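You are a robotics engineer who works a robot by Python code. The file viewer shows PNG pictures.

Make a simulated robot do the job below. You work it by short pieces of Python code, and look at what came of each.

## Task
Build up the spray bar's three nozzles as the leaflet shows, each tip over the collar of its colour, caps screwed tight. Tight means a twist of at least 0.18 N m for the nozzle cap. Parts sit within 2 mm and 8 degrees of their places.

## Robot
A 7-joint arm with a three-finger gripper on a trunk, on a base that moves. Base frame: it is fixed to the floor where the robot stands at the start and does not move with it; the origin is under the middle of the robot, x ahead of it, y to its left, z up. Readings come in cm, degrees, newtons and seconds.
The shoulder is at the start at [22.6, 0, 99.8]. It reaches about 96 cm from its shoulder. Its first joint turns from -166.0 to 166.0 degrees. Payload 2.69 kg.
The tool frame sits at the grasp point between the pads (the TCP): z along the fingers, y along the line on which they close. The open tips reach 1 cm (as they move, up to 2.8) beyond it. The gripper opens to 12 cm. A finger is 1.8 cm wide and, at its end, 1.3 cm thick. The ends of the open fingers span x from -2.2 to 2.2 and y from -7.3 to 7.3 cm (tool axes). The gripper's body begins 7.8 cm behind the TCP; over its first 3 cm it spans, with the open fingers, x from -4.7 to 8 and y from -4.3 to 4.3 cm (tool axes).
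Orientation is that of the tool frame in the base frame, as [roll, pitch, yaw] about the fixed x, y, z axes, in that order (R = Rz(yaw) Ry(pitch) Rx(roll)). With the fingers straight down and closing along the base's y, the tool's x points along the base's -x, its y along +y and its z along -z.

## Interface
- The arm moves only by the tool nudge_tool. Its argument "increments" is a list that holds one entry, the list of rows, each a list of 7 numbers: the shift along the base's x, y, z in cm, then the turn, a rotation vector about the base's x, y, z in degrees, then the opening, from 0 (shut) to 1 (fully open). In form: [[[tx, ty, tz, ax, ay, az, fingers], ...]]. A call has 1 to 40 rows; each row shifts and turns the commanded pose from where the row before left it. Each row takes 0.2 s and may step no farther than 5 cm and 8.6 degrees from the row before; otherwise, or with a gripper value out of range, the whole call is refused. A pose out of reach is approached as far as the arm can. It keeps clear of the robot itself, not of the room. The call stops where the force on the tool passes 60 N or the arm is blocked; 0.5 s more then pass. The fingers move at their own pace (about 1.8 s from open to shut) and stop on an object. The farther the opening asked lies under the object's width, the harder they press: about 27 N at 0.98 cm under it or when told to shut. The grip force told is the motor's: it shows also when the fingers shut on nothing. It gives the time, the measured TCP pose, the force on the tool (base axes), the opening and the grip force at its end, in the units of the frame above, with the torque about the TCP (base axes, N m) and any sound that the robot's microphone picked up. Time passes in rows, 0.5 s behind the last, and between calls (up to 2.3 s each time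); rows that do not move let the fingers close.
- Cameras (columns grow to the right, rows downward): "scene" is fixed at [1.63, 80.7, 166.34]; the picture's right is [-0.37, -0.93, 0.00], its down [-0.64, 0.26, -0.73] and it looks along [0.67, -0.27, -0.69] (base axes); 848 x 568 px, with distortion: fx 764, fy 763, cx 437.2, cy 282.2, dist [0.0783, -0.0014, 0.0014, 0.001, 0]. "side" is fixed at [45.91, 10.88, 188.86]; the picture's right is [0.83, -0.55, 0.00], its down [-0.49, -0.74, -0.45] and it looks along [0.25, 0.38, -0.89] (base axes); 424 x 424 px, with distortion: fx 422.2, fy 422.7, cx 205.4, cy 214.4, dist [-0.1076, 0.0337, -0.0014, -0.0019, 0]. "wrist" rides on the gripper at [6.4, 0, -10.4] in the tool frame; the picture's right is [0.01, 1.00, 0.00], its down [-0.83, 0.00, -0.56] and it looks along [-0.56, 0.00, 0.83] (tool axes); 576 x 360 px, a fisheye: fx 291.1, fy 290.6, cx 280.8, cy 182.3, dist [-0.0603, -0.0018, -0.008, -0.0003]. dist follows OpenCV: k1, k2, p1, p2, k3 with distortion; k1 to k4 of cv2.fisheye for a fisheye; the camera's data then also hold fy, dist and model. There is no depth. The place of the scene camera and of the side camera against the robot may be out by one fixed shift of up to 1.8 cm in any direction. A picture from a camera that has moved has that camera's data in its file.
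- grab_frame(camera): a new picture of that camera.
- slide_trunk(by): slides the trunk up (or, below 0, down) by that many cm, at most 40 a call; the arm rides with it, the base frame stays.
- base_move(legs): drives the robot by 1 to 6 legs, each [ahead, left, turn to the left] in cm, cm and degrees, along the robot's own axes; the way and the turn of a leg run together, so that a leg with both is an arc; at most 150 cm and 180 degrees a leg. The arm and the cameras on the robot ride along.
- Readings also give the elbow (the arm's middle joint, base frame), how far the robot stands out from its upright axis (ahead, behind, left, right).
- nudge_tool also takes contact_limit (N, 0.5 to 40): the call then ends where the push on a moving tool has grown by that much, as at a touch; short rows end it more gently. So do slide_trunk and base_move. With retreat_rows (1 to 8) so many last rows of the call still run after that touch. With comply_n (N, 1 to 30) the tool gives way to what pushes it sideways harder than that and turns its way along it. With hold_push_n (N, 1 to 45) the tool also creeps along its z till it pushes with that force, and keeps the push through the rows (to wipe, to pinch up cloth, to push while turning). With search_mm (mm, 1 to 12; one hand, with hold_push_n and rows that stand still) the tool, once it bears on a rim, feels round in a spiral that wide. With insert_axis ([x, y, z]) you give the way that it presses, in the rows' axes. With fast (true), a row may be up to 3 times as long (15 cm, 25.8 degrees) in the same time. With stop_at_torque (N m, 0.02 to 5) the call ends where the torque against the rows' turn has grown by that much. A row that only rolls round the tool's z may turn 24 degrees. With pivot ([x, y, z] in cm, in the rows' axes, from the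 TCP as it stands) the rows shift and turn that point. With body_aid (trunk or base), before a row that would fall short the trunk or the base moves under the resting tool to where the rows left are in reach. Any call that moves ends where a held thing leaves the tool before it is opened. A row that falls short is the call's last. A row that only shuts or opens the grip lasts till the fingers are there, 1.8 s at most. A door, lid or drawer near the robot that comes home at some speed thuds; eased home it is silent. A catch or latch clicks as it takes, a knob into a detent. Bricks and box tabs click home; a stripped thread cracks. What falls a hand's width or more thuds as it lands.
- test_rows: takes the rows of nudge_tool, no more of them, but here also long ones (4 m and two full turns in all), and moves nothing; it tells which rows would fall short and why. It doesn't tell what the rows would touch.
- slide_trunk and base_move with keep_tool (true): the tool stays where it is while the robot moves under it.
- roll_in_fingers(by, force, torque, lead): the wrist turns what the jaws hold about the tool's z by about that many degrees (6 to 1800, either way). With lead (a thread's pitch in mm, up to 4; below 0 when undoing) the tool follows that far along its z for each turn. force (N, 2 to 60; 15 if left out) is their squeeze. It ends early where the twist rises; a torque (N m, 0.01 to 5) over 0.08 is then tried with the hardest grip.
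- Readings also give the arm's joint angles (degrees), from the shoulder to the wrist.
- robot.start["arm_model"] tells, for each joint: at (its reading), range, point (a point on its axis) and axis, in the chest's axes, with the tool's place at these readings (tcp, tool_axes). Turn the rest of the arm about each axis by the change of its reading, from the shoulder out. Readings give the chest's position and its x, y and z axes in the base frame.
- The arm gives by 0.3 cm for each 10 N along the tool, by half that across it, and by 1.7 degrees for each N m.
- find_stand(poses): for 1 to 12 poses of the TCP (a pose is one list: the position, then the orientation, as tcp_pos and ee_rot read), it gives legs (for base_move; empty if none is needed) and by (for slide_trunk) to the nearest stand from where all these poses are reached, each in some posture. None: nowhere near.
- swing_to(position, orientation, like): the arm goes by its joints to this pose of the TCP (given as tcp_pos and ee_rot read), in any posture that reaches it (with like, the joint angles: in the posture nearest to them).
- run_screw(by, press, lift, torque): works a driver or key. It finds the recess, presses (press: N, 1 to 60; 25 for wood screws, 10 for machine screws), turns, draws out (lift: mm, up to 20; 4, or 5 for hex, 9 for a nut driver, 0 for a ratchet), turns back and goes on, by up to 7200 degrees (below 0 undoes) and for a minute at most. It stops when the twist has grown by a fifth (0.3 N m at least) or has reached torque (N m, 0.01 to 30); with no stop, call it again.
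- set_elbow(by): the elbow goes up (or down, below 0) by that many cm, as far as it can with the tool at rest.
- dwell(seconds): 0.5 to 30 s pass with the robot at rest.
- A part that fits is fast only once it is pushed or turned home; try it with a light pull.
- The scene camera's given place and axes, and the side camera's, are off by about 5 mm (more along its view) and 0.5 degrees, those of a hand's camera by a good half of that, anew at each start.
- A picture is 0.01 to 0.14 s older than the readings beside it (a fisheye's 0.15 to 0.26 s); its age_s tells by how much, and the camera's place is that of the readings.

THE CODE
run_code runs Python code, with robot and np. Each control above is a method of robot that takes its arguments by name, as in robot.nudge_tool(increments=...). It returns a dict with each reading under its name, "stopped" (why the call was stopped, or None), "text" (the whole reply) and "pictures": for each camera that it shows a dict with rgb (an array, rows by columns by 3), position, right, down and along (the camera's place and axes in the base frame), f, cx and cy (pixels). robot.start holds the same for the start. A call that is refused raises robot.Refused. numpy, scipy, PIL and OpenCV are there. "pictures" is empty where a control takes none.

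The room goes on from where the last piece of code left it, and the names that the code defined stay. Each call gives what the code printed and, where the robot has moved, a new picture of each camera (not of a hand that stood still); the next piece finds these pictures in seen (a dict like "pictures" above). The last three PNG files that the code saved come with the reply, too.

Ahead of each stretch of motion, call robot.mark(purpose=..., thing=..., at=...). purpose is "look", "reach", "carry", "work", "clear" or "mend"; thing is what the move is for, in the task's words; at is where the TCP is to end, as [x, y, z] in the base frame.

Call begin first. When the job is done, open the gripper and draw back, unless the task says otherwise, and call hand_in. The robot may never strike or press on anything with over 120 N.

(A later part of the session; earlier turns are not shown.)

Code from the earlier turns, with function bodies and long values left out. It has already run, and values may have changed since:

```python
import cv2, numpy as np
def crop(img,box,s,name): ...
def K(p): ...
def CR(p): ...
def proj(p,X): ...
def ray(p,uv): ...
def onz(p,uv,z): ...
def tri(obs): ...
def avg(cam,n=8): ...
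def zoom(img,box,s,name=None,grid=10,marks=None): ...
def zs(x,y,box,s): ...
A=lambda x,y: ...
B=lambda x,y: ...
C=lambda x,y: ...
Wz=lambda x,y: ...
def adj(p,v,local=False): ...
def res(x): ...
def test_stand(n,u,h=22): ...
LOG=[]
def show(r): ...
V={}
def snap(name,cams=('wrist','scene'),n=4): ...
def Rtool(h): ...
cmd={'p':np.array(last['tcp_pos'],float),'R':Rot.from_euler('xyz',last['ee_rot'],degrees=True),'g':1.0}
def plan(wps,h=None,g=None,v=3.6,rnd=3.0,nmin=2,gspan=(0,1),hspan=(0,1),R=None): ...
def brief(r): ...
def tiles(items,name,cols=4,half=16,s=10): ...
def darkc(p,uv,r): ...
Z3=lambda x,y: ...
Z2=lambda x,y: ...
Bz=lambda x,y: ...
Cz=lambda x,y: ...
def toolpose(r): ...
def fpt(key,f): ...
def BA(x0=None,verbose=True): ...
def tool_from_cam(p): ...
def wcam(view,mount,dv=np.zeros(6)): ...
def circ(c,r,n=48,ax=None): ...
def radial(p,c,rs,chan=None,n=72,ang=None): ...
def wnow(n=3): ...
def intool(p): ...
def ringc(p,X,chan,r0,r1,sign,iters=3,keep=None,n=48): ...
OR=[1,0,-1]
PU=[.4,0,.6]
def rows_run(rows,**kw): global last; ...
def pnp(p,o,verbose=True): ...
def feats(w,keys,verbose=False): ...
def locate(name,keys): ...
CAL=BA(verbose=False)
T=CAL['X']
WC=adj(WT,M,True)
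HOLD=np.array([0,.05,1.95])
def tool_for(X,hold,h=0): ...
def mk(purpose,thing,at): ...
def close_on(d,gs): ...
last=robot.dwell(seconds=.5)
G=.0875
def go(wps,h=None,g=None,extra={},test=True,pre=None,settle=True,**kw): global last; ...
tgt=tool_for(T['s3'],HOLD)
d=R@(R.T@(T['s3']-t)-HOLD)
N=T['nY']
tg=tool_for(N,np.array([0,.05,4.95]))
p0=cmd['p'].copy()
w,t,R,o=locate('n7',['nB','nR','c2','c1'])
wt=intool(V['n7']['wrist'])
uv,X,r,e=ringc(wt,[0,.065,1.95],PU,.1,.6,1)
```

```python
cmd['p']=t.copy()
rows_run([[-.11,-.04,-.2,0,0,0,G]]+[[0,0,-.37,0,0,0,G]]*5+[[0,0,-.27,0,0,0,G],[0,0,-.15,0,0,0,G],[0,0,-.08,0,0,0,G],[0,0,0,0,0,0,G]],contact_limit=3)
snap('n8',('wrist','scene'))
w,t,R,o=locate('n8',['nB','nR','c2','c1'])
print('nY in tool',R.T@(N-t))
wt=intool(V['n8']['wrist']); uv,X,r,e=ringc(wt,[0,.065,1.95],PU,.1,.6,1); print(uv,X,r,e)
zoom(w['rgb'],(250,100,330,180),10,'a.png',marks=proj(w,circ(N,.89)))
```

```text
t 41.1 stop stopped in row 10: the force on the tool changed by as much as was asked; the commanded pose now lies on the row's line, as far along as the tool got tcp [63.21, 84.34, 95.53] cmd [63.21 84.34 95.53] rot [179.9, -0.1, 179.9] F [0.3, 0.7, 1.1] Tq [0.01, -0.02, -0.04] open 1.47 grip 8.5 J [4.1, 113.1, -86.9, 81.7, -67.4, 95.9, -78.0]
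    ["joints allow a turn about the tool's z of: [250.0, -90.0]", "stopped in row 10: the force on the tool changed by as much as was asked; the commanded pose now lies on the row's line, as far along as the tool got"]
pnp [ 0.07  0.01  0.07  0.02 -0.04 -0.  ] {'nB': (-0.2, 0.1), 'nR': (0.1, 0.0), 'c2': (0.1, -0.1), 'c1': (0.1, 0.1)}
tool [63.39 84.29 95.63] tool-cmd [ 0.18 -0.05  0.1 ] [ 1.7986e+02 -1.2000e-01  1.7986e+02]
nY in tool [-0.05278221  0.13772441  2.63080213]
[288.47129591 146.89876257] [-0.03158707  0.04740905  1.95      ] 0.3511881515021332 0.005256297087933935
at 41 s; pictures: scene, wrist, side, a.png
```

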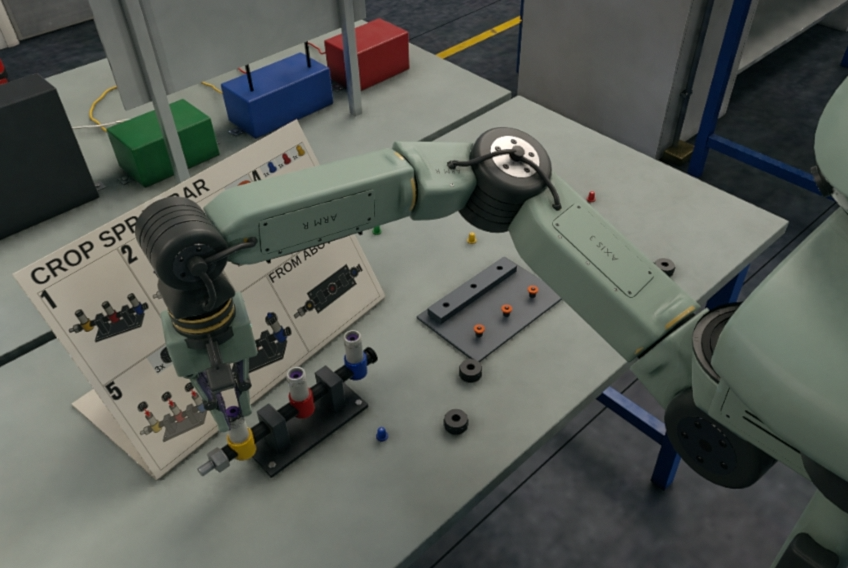

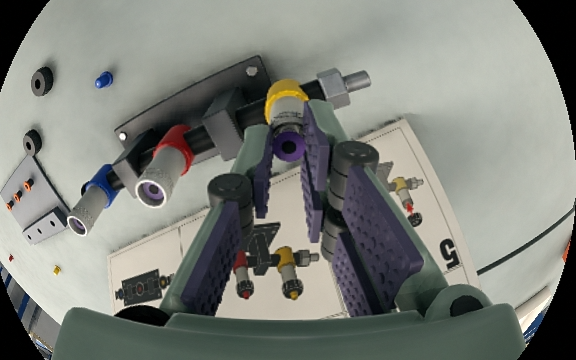

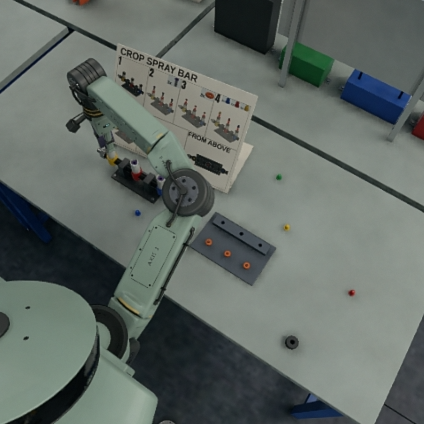

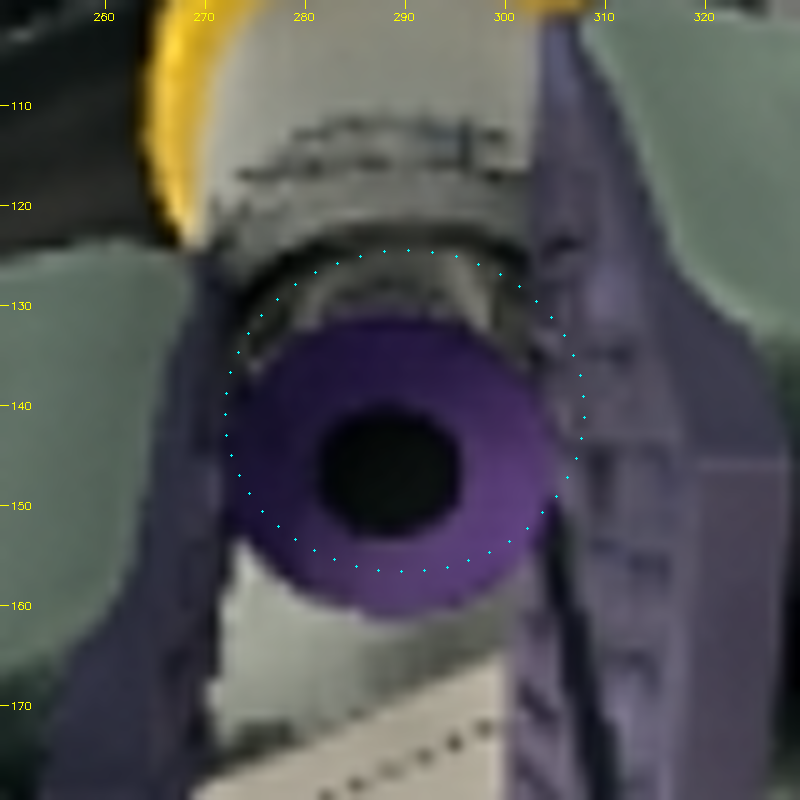

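```python
cmd['p']=t.copy()
mk('clear','strainer',t+[0,0,.5])
rows_run([[0.02,.07,0.02,0,0,0,.125],[0,0,.03,0,0,0,.17],[0,0,.05,0,0,0,.22]])
HOLDG=np.array([0,.05,2.22])
tgt=tool_for(T['g1'],HOLDG); mk('reach','gasket',tgt)
p0=cmd['p'].copy()
go([p0+[0,0,3.2],[69,61,98.3],tgt+[0,0,5.5],tgt],h=0,g=.24,v=3.5)
snap('g4',('wrist','scene'))
w,t,R,o=locate('g4',['g1','g2','g3','c2'])
print('g1 in tool',R.T@(T['g1']-t))
zoom(w['rgb'],(230,90,350,210),8,'a.png',marks=np.r_[proj(w,circ(T['g1'],.8)),proj(WC,[HOLDG])])
zoom(V['g4']['scene']['rgb'],(210,320,380,440),7,'b.png')
zoom(V['g4']['scene']['rgb'],(440,280,540,360),10,'c.png')
```

```text
t 42.2 stop None tcp [63.28, 84.4, 95.69] cmd [63.41 84.36 95.73] rot [179.9, -0.1, 179.9] F [-0.7, 0.0, 1.1] Tq [-0.01, -0.03, 0.0] open 2.65 grip 0.1 J [3.9, 113.1, -86.9, 81.3, -67.4, 96.1, -78.1]
    ["joints allow a turn about the tool's z of: [250.0, -90.0]"]
t 45.7 stop None tcp [72.45, 48.28, 86.42] cmd [72.73 48.24 86.42] rot [180.0, -0.1, 179.9] F [-0.9, 0.3, 0.6] Tq [0.02, -0.01, -0.03] open 2.86 grip 0.1 J [65.8, 98.1, -76.6, 125.7, -75.4, 96.0, -95.7]
    ["joints allow a turn about the tool's z of: [180.0, -80.0]"]
pnp [ 0.01 -0.08 -0.02  0.01  0.   -0.03] {'g1': (0.0, 0.1), 'g2': (0.0, -0.1), 'g3': (-0.0, 0.0), 'c2': (-0.0, -0.0)}
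tool [72.63 48.25 86.45] tool-cmd [-0.1   0.01  0.03] [ 1.7996e+02 -1.1000e-01  1.7988e+02]
g1 in tool [-0.10383425  0.04178818  2.24655498]
at 46 s; pictures: scene, wrist, side, a.png, b.png, c.png
```

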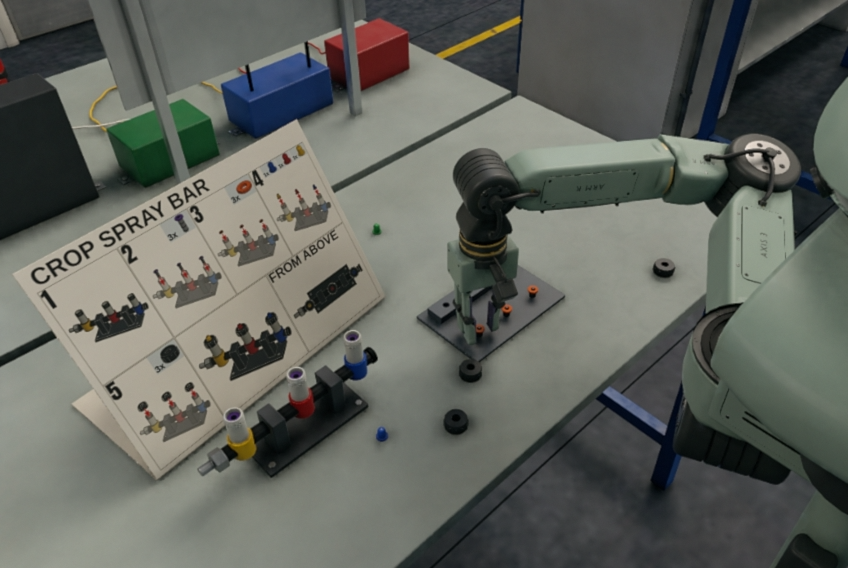

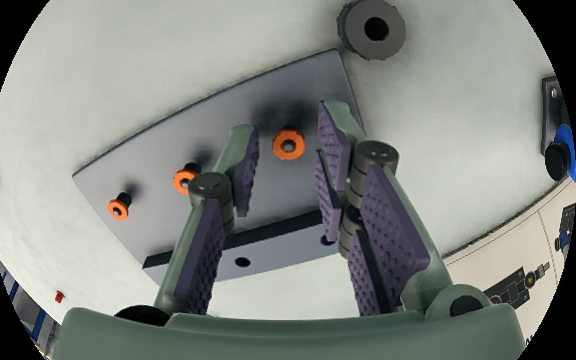

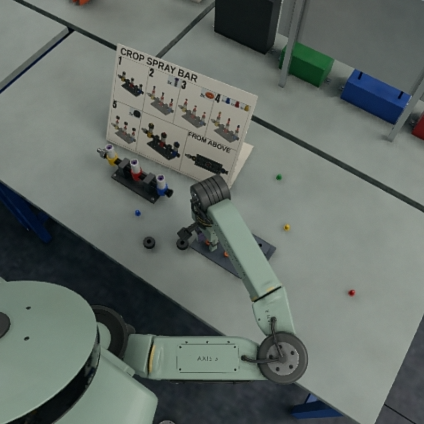

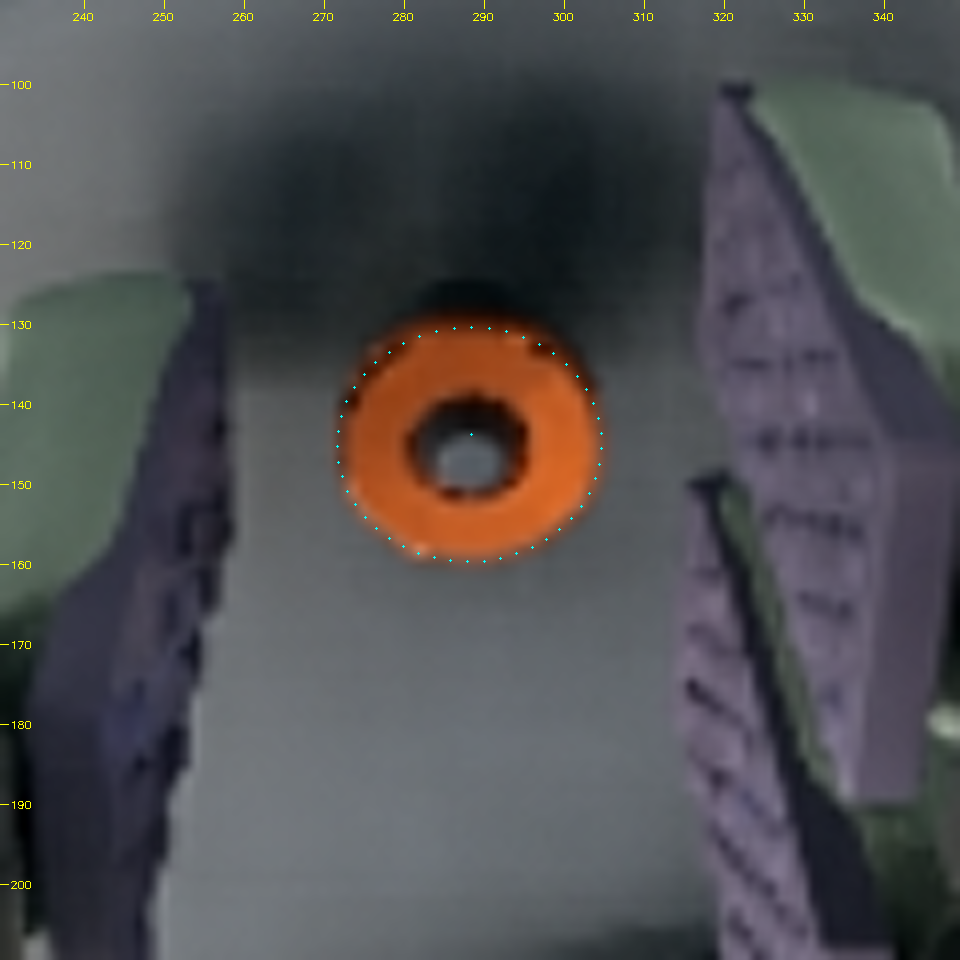

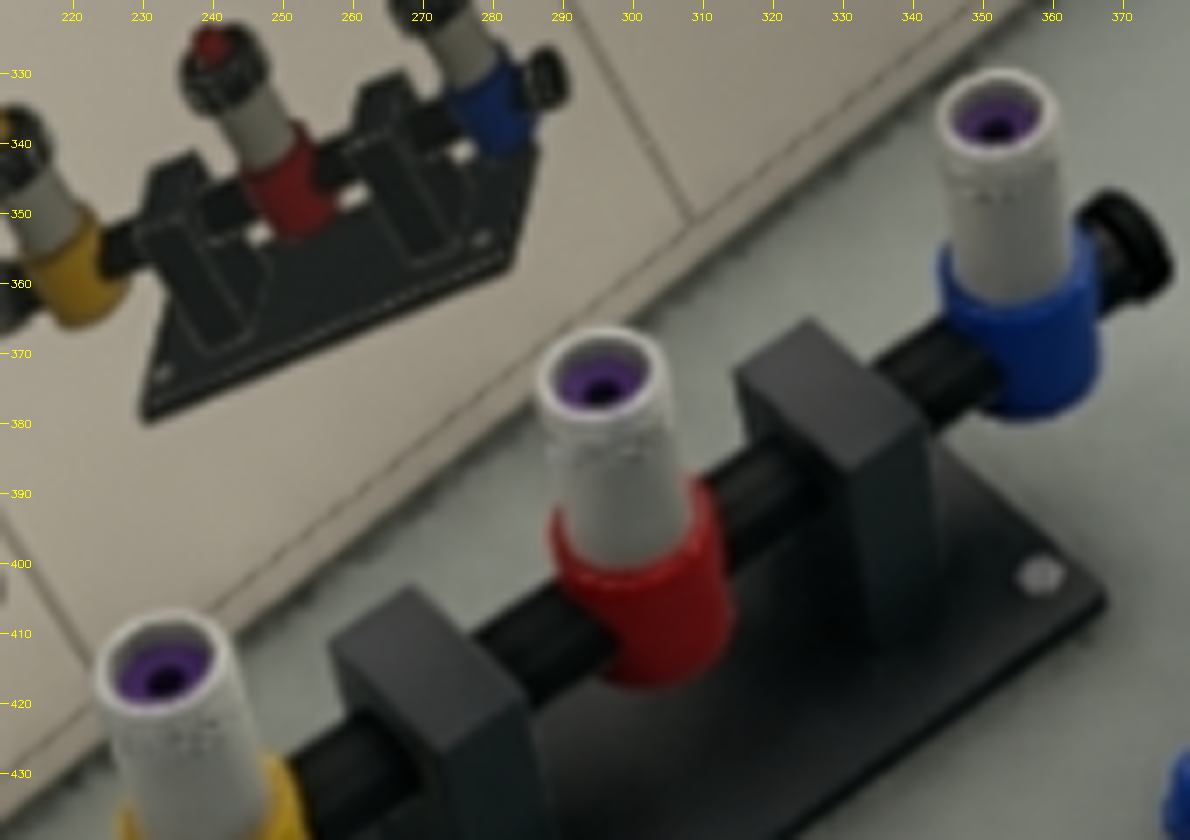

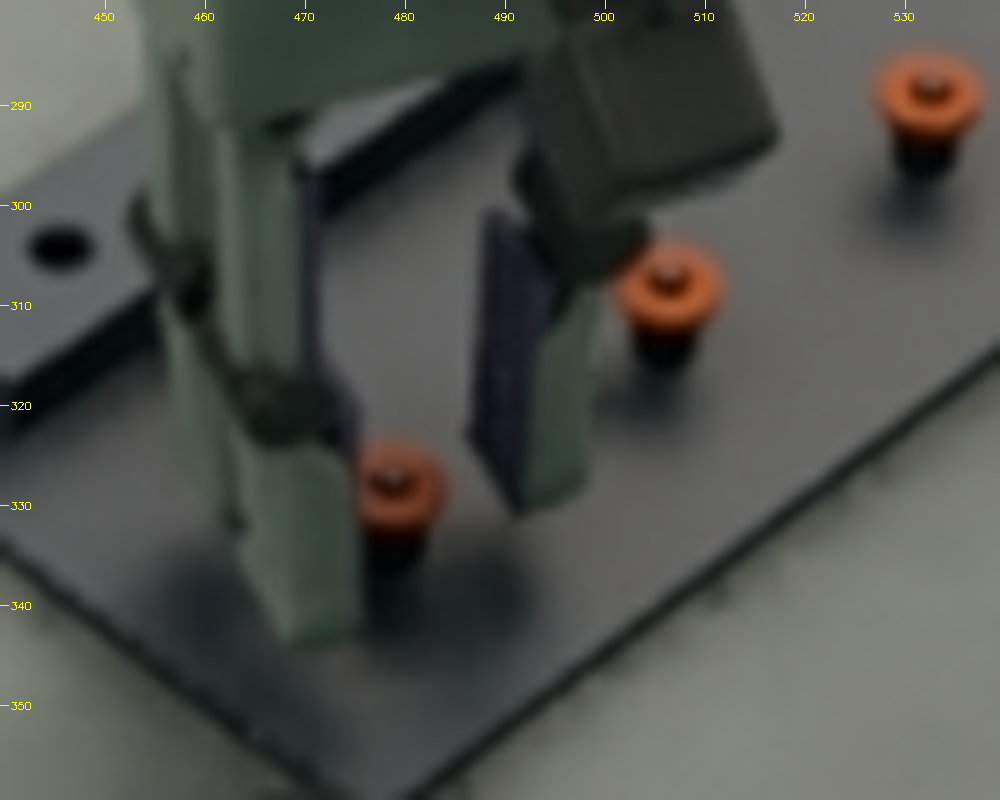

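```python
d=R@(R.T@(T['g1']-t)-HOLDG); cmd['p']=t.copy()
close_on(d,[.19,.145,.11,.0875])
snap('h2',('wrist',))
w,t,R,o=locate('h2',['g2','g3','c2'])
print('g1 in tool',R.T@(T['g1']-t))
wt=intool(V['h2']['wrist']); uv,X,r,e=ringc(wt,HOLDG,OR,.1,.6,1); print(uv,X,r,e)
zoom(w['rgb'],(250,100,330,180),10,'a.png',marks=proj(wt,circ(X,.8)))
```

```text
t 46.8 stop None tcp [72.54, 48.32, 86.51] cmd [72.73 48.24 86.42] rot [180.0, -0.1, 179.9] F [0.3, 0.0, 0.3] Tq [-0.02, 0.0, -0.02] open 1.48 grip 10.3 J [65.8, 98.0, -76.7, 125.6, -75.6, 96.0, -95.9]
    ['mean force: [-0.1, -0.17, 0.28]', "joints allow a turn about the tool's z of: [180.0, -80.0]"]
pnp [-0.05  0.06 -0.04  0.04  0.02 -0.06] {'g2': (-0.0, 0.0), 'g3': (0.0, -0.1), 'c2': (0.0, 0.0)}
tool [72.69 48.23 86.34] tool-cmd [-0.04 -0.01 -0.08] [-1.7999e+02 -9.0000e-02  1.7990e+02]
g1 in tool [-0.04123577  0.06105342  2.13741384]
[288.50013519 145.10246057] [-0.07233994  0.05490073  2.22      ] 0.34687216648289476 0.00721982740179048
at 47 s; pictures: scene, wrist, side, a.png
```

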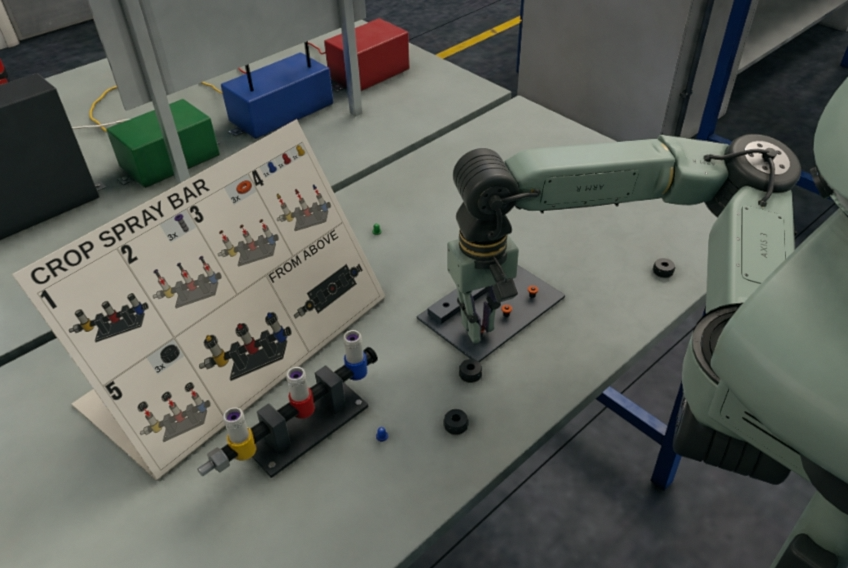

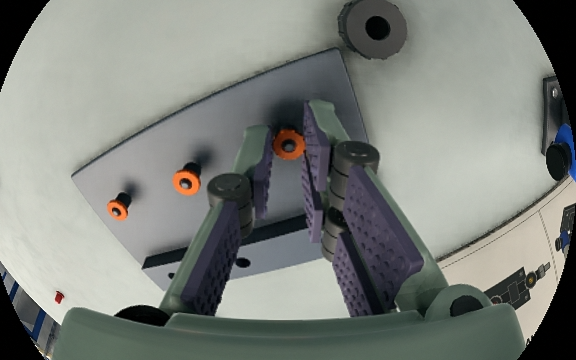

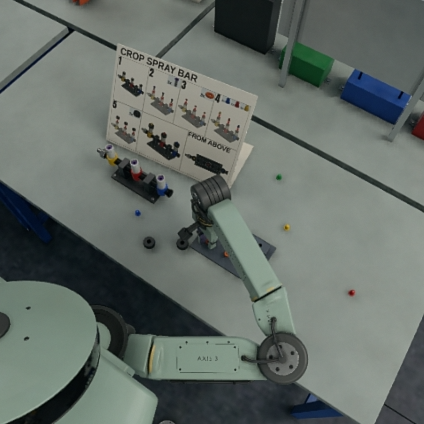

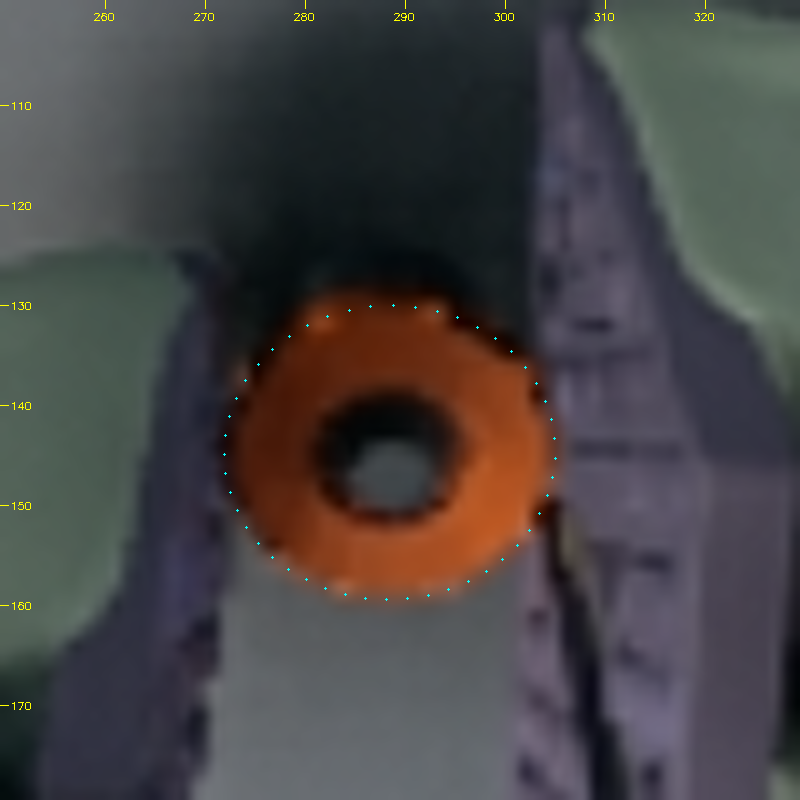

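```python
cmd['p']=t.copy()
N=T['nB']; tg=tool_for(N,np.array([-.03,.055,3.0])); mk('carry','gasket into the blue nozzle',tg-[0,0,.35])
p0=cmd['p'].copy()
go([p0+[0,0,6],[71.3,60,98.3],tg+[0,0,2.2],tg],v=3.0,pre=[[0,0,.3,0,0,0,G]])
def at_nozzle(name,N,keys,hold,chan):
    snap(name,('wrist','scene'))
    w,t,R,o=locate(name,keys)
    nt=R.T@(N-t); print('nozzle in tool',nt.round(3))
    wt=intool(V[name]['wrist']); uv,X,r,e=ringc(wt,hold,chan,.1,.6,1); print('held',uv.round(2),X.round(3),round(r,3),round(e,3))
    zoom(w['rgb'],(250,100,330,180),10,'a.png',marks=np.r_[proj(w,circ(N,.89)),proj(wt,circ(X,.8,24))])
    u,v=proj(CAL['S'],N)[0].astype(int); zoom(V[name]['scene']['rgb'],(u-35,v-45,u+35,v+25),11,'b.png')
    return w,t,R,nt,X
w,t,R,nt,X=at_nozzle('n9',N,['nR','nY','g2','g3','c2','c1'],[-.03,.055,2.135],OR)
```

```text
t 49.7 stop None tcp [70.12, 67.78, 96.13] cmd [70.16 67.7  96.  ] rot [180.0, -0.1, 179.9] F [-0.1, -0.3, -0.3] Tq [0.0, -0.01, -0.01] open 1.48 grip 9.3 J [33.2, 111.3, -76.6, 102.3, -66.1, 97.7, -84.1]
    ["joints allow a turn about the tool's z of: [260.0, -90.0]"]
c1 [157.99 -23.73] [0. 0. 0.] 0.0 nan False
pnp [ 0.01 -0.09  0.06 -0.    0.02  0.01] {'nR': (0.0, -0.0), 'nY': (0.0, 0.0), 'g2': (0.0, 0.0), 'g3': (0.1, -0.1), 'c2': (-0.1, 0.0)}
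tool [70.26 67.76 96.23] tool-cmd [0.1  0.07 0.23] [-1.7996e+02 -1.2000e-01  1.7985e+02]
nozzle in tool [ 0.064 -0.01   3.231]
held [288.75 144.89] [-0.017  0.064  2.135] 0.345 0.01
at 50 s; pictures: scene, wrist, side, a.png, b.png
```

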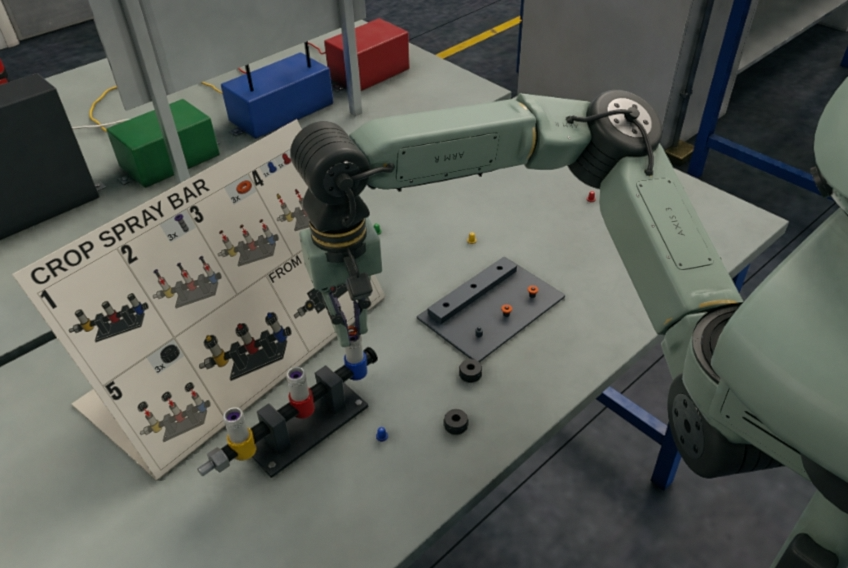

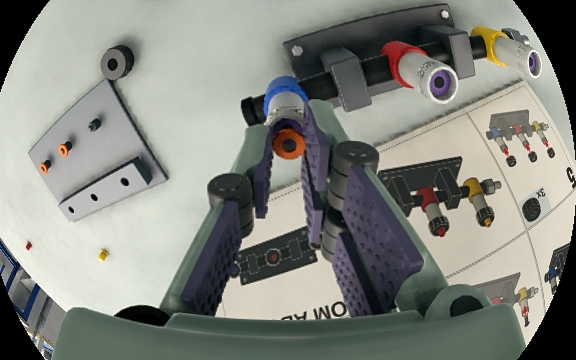

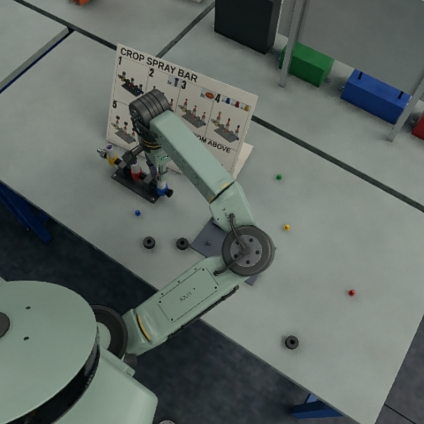

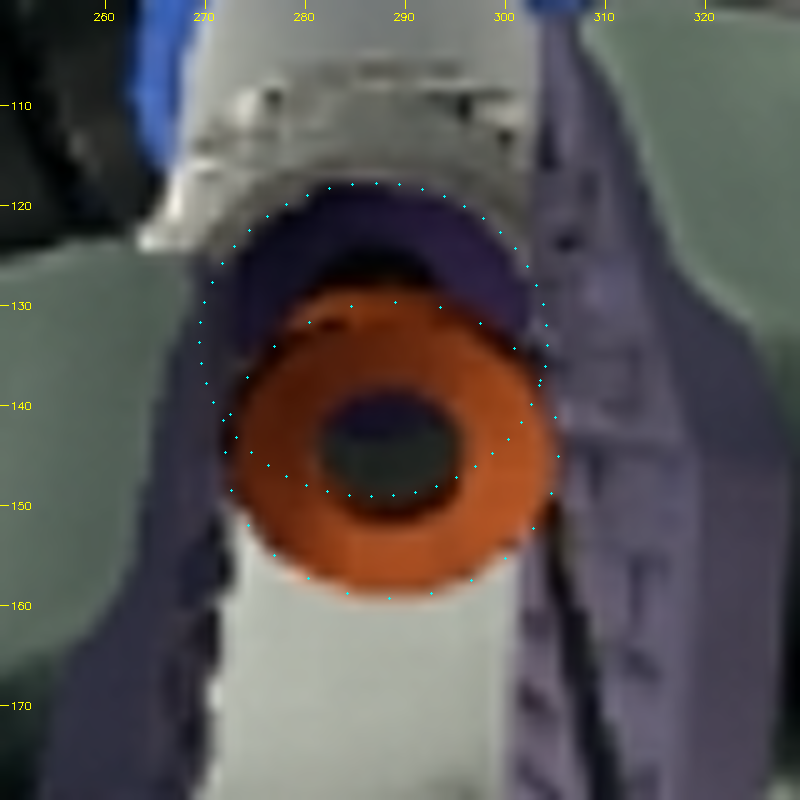

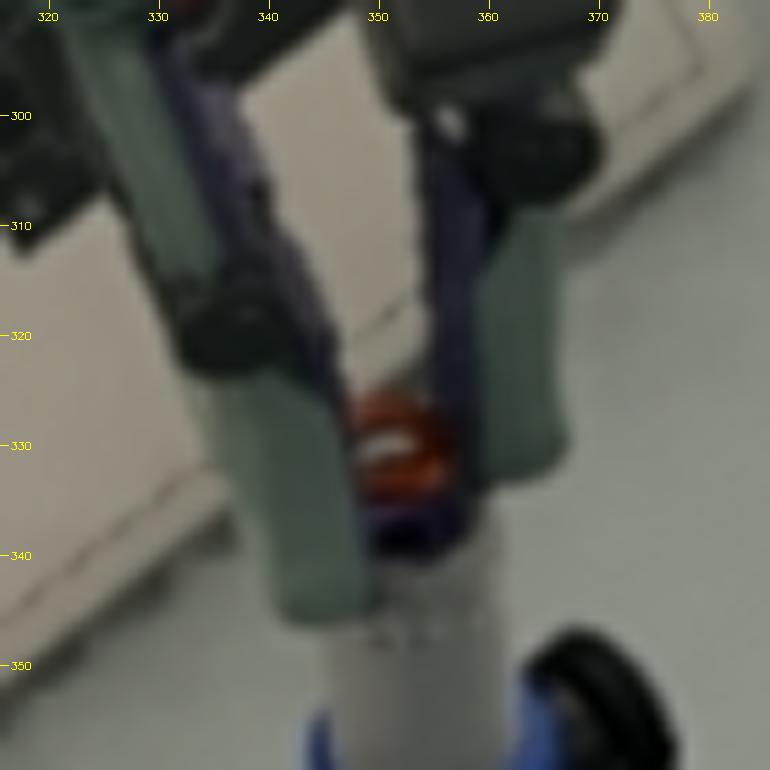

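```python
def final(t,R,nt,X,zend=2.66,g=G):
    cmd['p']=t.copy(); d=R@np.array([nt[0]-X[0],nt[1]-X[1],nt[2]-zend])
    rows_run([[d[0],d[1],d[2]*.5,0,0,0,g],[0,0,d[2]*.35,0,0,0,g],[0,0,d[2]*.15,0,0,0,g],[0,0,0,0,0,0,g]])
final(t,R,nt,X)
w,t,R,nt,X=at_nozzle('n10',N,['nR','nY','g2','g3','c2'],[-.03,.055,2.135],OR)
```

```text
t 50.6 stop None tcp [70.16, 67.76, 95.63] cmd [70.18 67.69 95.66] rot [179.9, 0.0, 180.0] F [0.8, 0.9, 6.1] Tq [0.04, -0.03, 0.01] open 1.48 grip 9.5 J [33.5, 110.9, -76.9, 103.0, -66.6, 97.1, -83.9]
    ["joints allow a turn about the tool's z of: [260.0, -90.0]"]
pnp [-0.06 -0.11 -0.   -0.04  0.05 -0.1 ] {'nR': (0.0, 0.0), 'nY': (-0.1, -0.0), 'g2': (0.0, -0.1), 'g3': (0.0, 0.0), 'c2': (-0.1, -0.0)}
tool [70.24 67.69 95.6 ] tool-cmd [ 0.07  0.01 -0.06] [1.7987e+02 3.0000e-02 1.7983e+02]
nozzle in tool [0.056 0.05  2.599]
held [288.8  144.91] [-0.019  0.067  2.135] 0.338 0.013
at 51 s; pictures: scene, wrist, side, a.png, b.png
```

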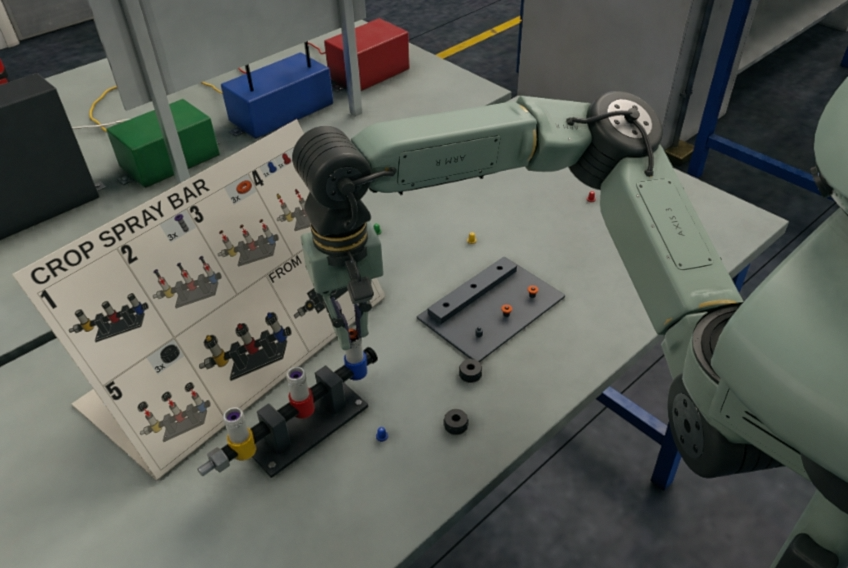

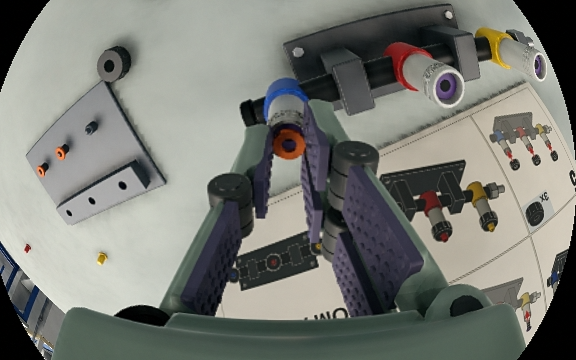

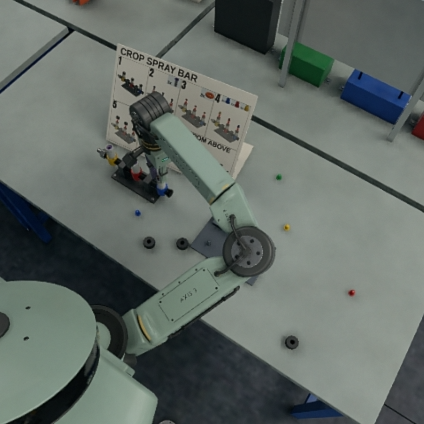

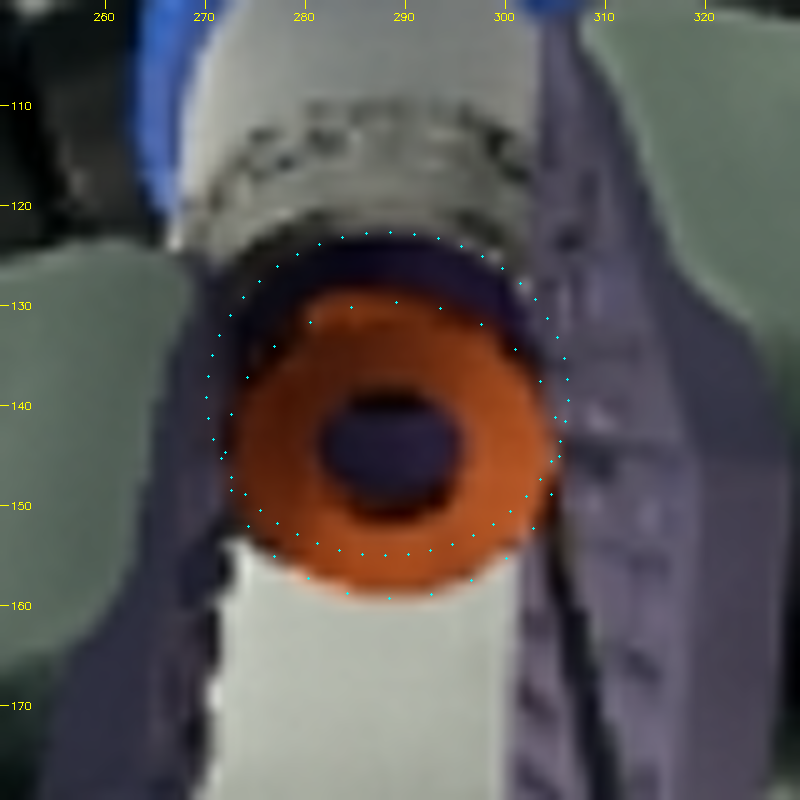

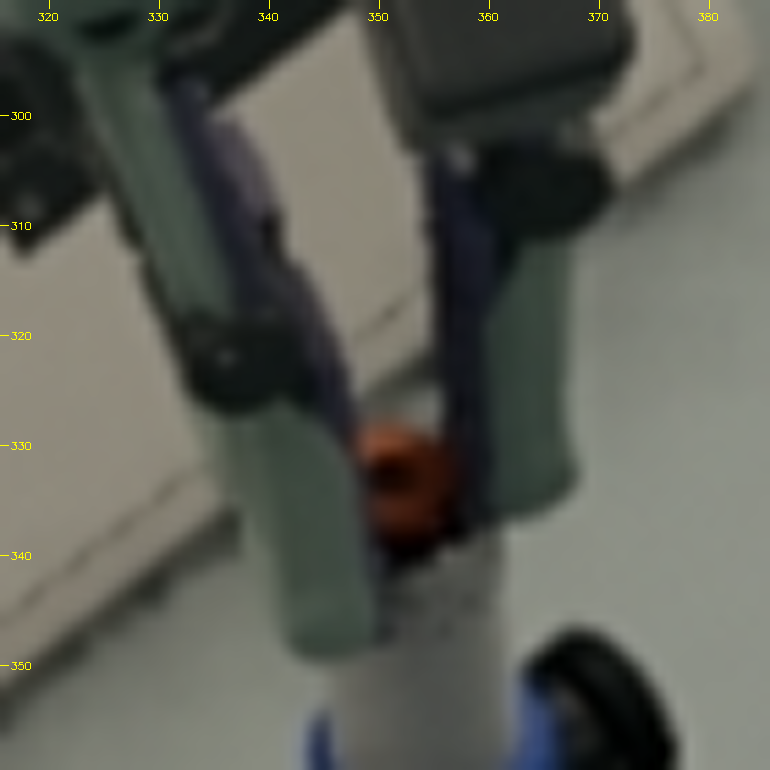

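```python
cmd['p']=t.copy()
rows_run([[-.05,0,.18,0,0,0,G],[0,0,0,0,0,0,G]])
w,t,R,nt,X=at_nozzle('n11',N,['nR','nY','g2','g3','c2'],[-.03,.055,2.135],OR)
```

```text
t 51.1 stop None tcp [70.06, 67.75, 95.61] cmd [70.19 67.69 95.78] rot [180.0, -0.1, 179.9] F [0.1, -0.2, 0.9] Tq [-0.01, -0.06, -0.03] open 1.48 grip 9.5 J [33.3, 110.9, -76.9, 103.0, -66.4, 97.2, -83.8]
    ["joints allow a turn about the tool's z of: [260.0, -90.0]"]
pnp [ 0.04 -0.17 -0.05  0.01  0.03 -0.06] {'nR': (-0.0, 0.0), 'nY': (-0.0, 0.0), 'g2': (-0.0, -0.2), 'g3': (0.1, 0.1), 'c2': (-0.1, 0.0)}
tool [70.22 67.68 95.59] tool-cmd [ 0.02 -0.01 -0.19] [ 1.7994e+02 -7.0000e-02  1.7988e+02]
nozzle in tool [0.024 0.065 2.587]
held [288.69 144.98] [-0.023  0.061  2.135] 0.34 0.012
at 51 s; pictures: scene, wrist, side, a.png, b.png
```

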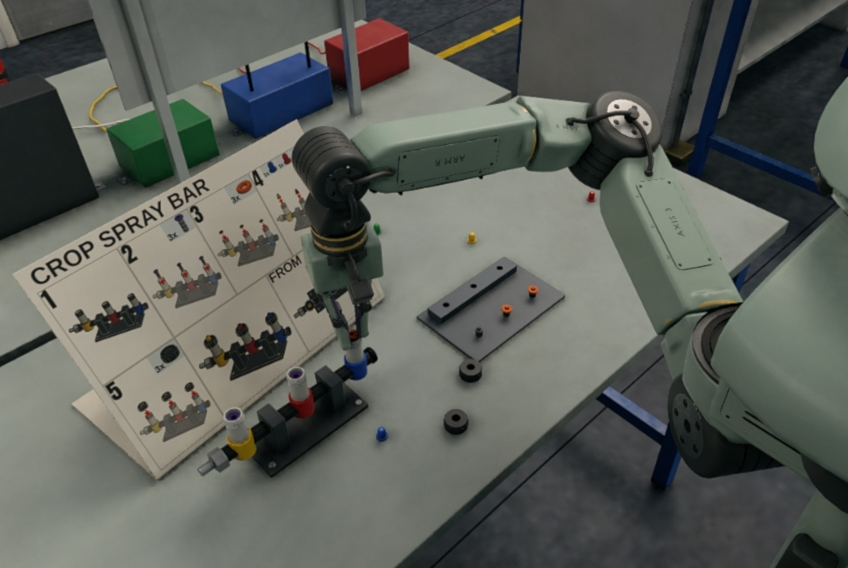

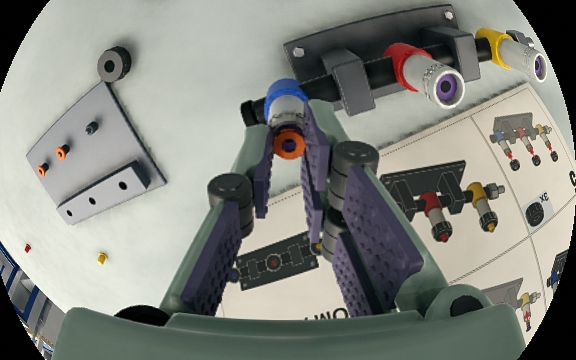

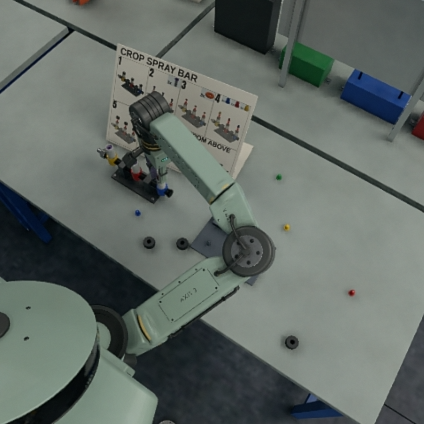

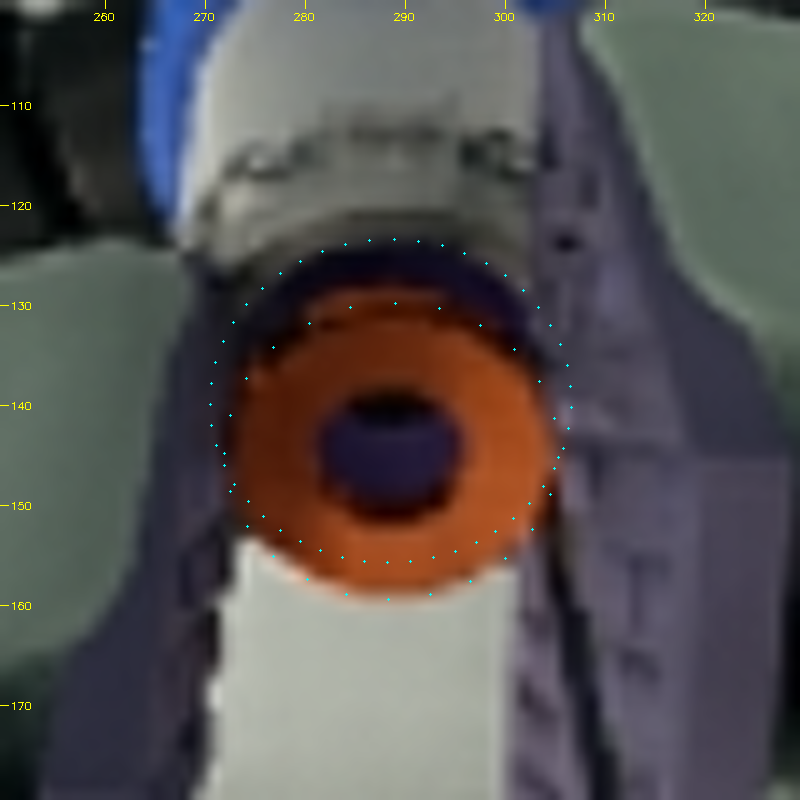

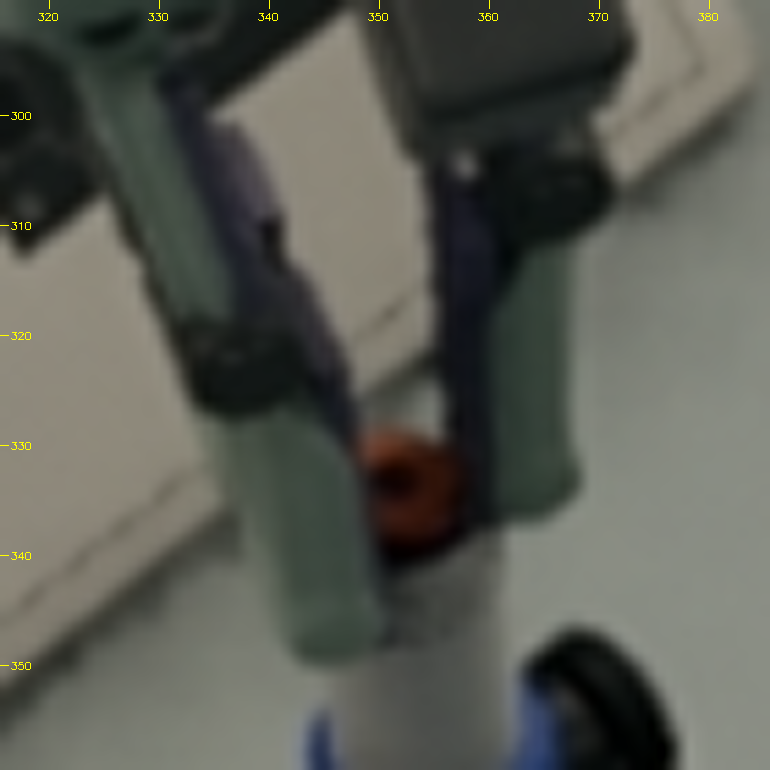

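```python
cmd['p']=t.copy()
mk('clear','gasket',t+[0,0,2.5])
rows_run([[-.02,0,.04,0,0,0,.12],[0,0,.02,0,0,0,.15],[0,0,.03,0,0,0,.19],[0,0,.3,0,0,0,.23],[0,0,1.0,0,0,0,.24],[0,0,1.0,0,0,0,.24],[0,0,.2,0,0,0,.24]])
def check(name,N,keys):
    snap(name,('wrist','scene'))
    w,t,R,o=locate(name,keys)
    u,v=proj(w,N)[0].astype(int); zoom(w['rgb'],(u-35,v-35,u+35,v+35),11,'a.png',marks=proj(w,circ(N,.89)))
    u,v=proj(CAL['S'],N)[0].astype(int); zoom(V[name]['scene']['rgb'],(u-30,v-30,u+30,v+30),12,'b.png')
    return w,t,R
w,t,R=check('n12',N,['nR','nY','g2','g3','c2'])
uv,X,r,e=ringc(w,N-[0,0,.2],OR,.1,.6,1); print(X-N,r,e)
```

```text
t 53.2 stop None tcp [70.0, 67.77, 98.16] cmd [70.2  67.68 98.18] rot [180.0, -0.1, 179.9] F [0.0, 0.1, 0.1] Tq [0.02, -0.03, 0.02] open 2.86 grip 0.1 J [33.0, 112.6, -74.9, 100.7, -64.5, 99.5, -84.5]
    ["joints allow a turn about the tool's z of: [260.0, -90.0]"]
pnp [-0.06 -0.09  0.02 -0.05  0.01 -0.02] {'nR': (-0.0, 0.0), 'nY': (-0.0, -0.0), 'g2': (0.0, 0.0), 'g3': (-0.1, -0.0), 'c2': (-0.0, -0.0)}
tool [70.12 67.72 98.09] tool-cmd [-0.08  0.03 -0.09] [ 1.7996e+02 -1.3000e-01  1.7985e+02]
[-0.04861221 -0.07384926 -0.2       ] 0.3421488823230757 0.0027863176106515605
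at 53 s; pictures: scene, wrist, side, a.png, b.png
```

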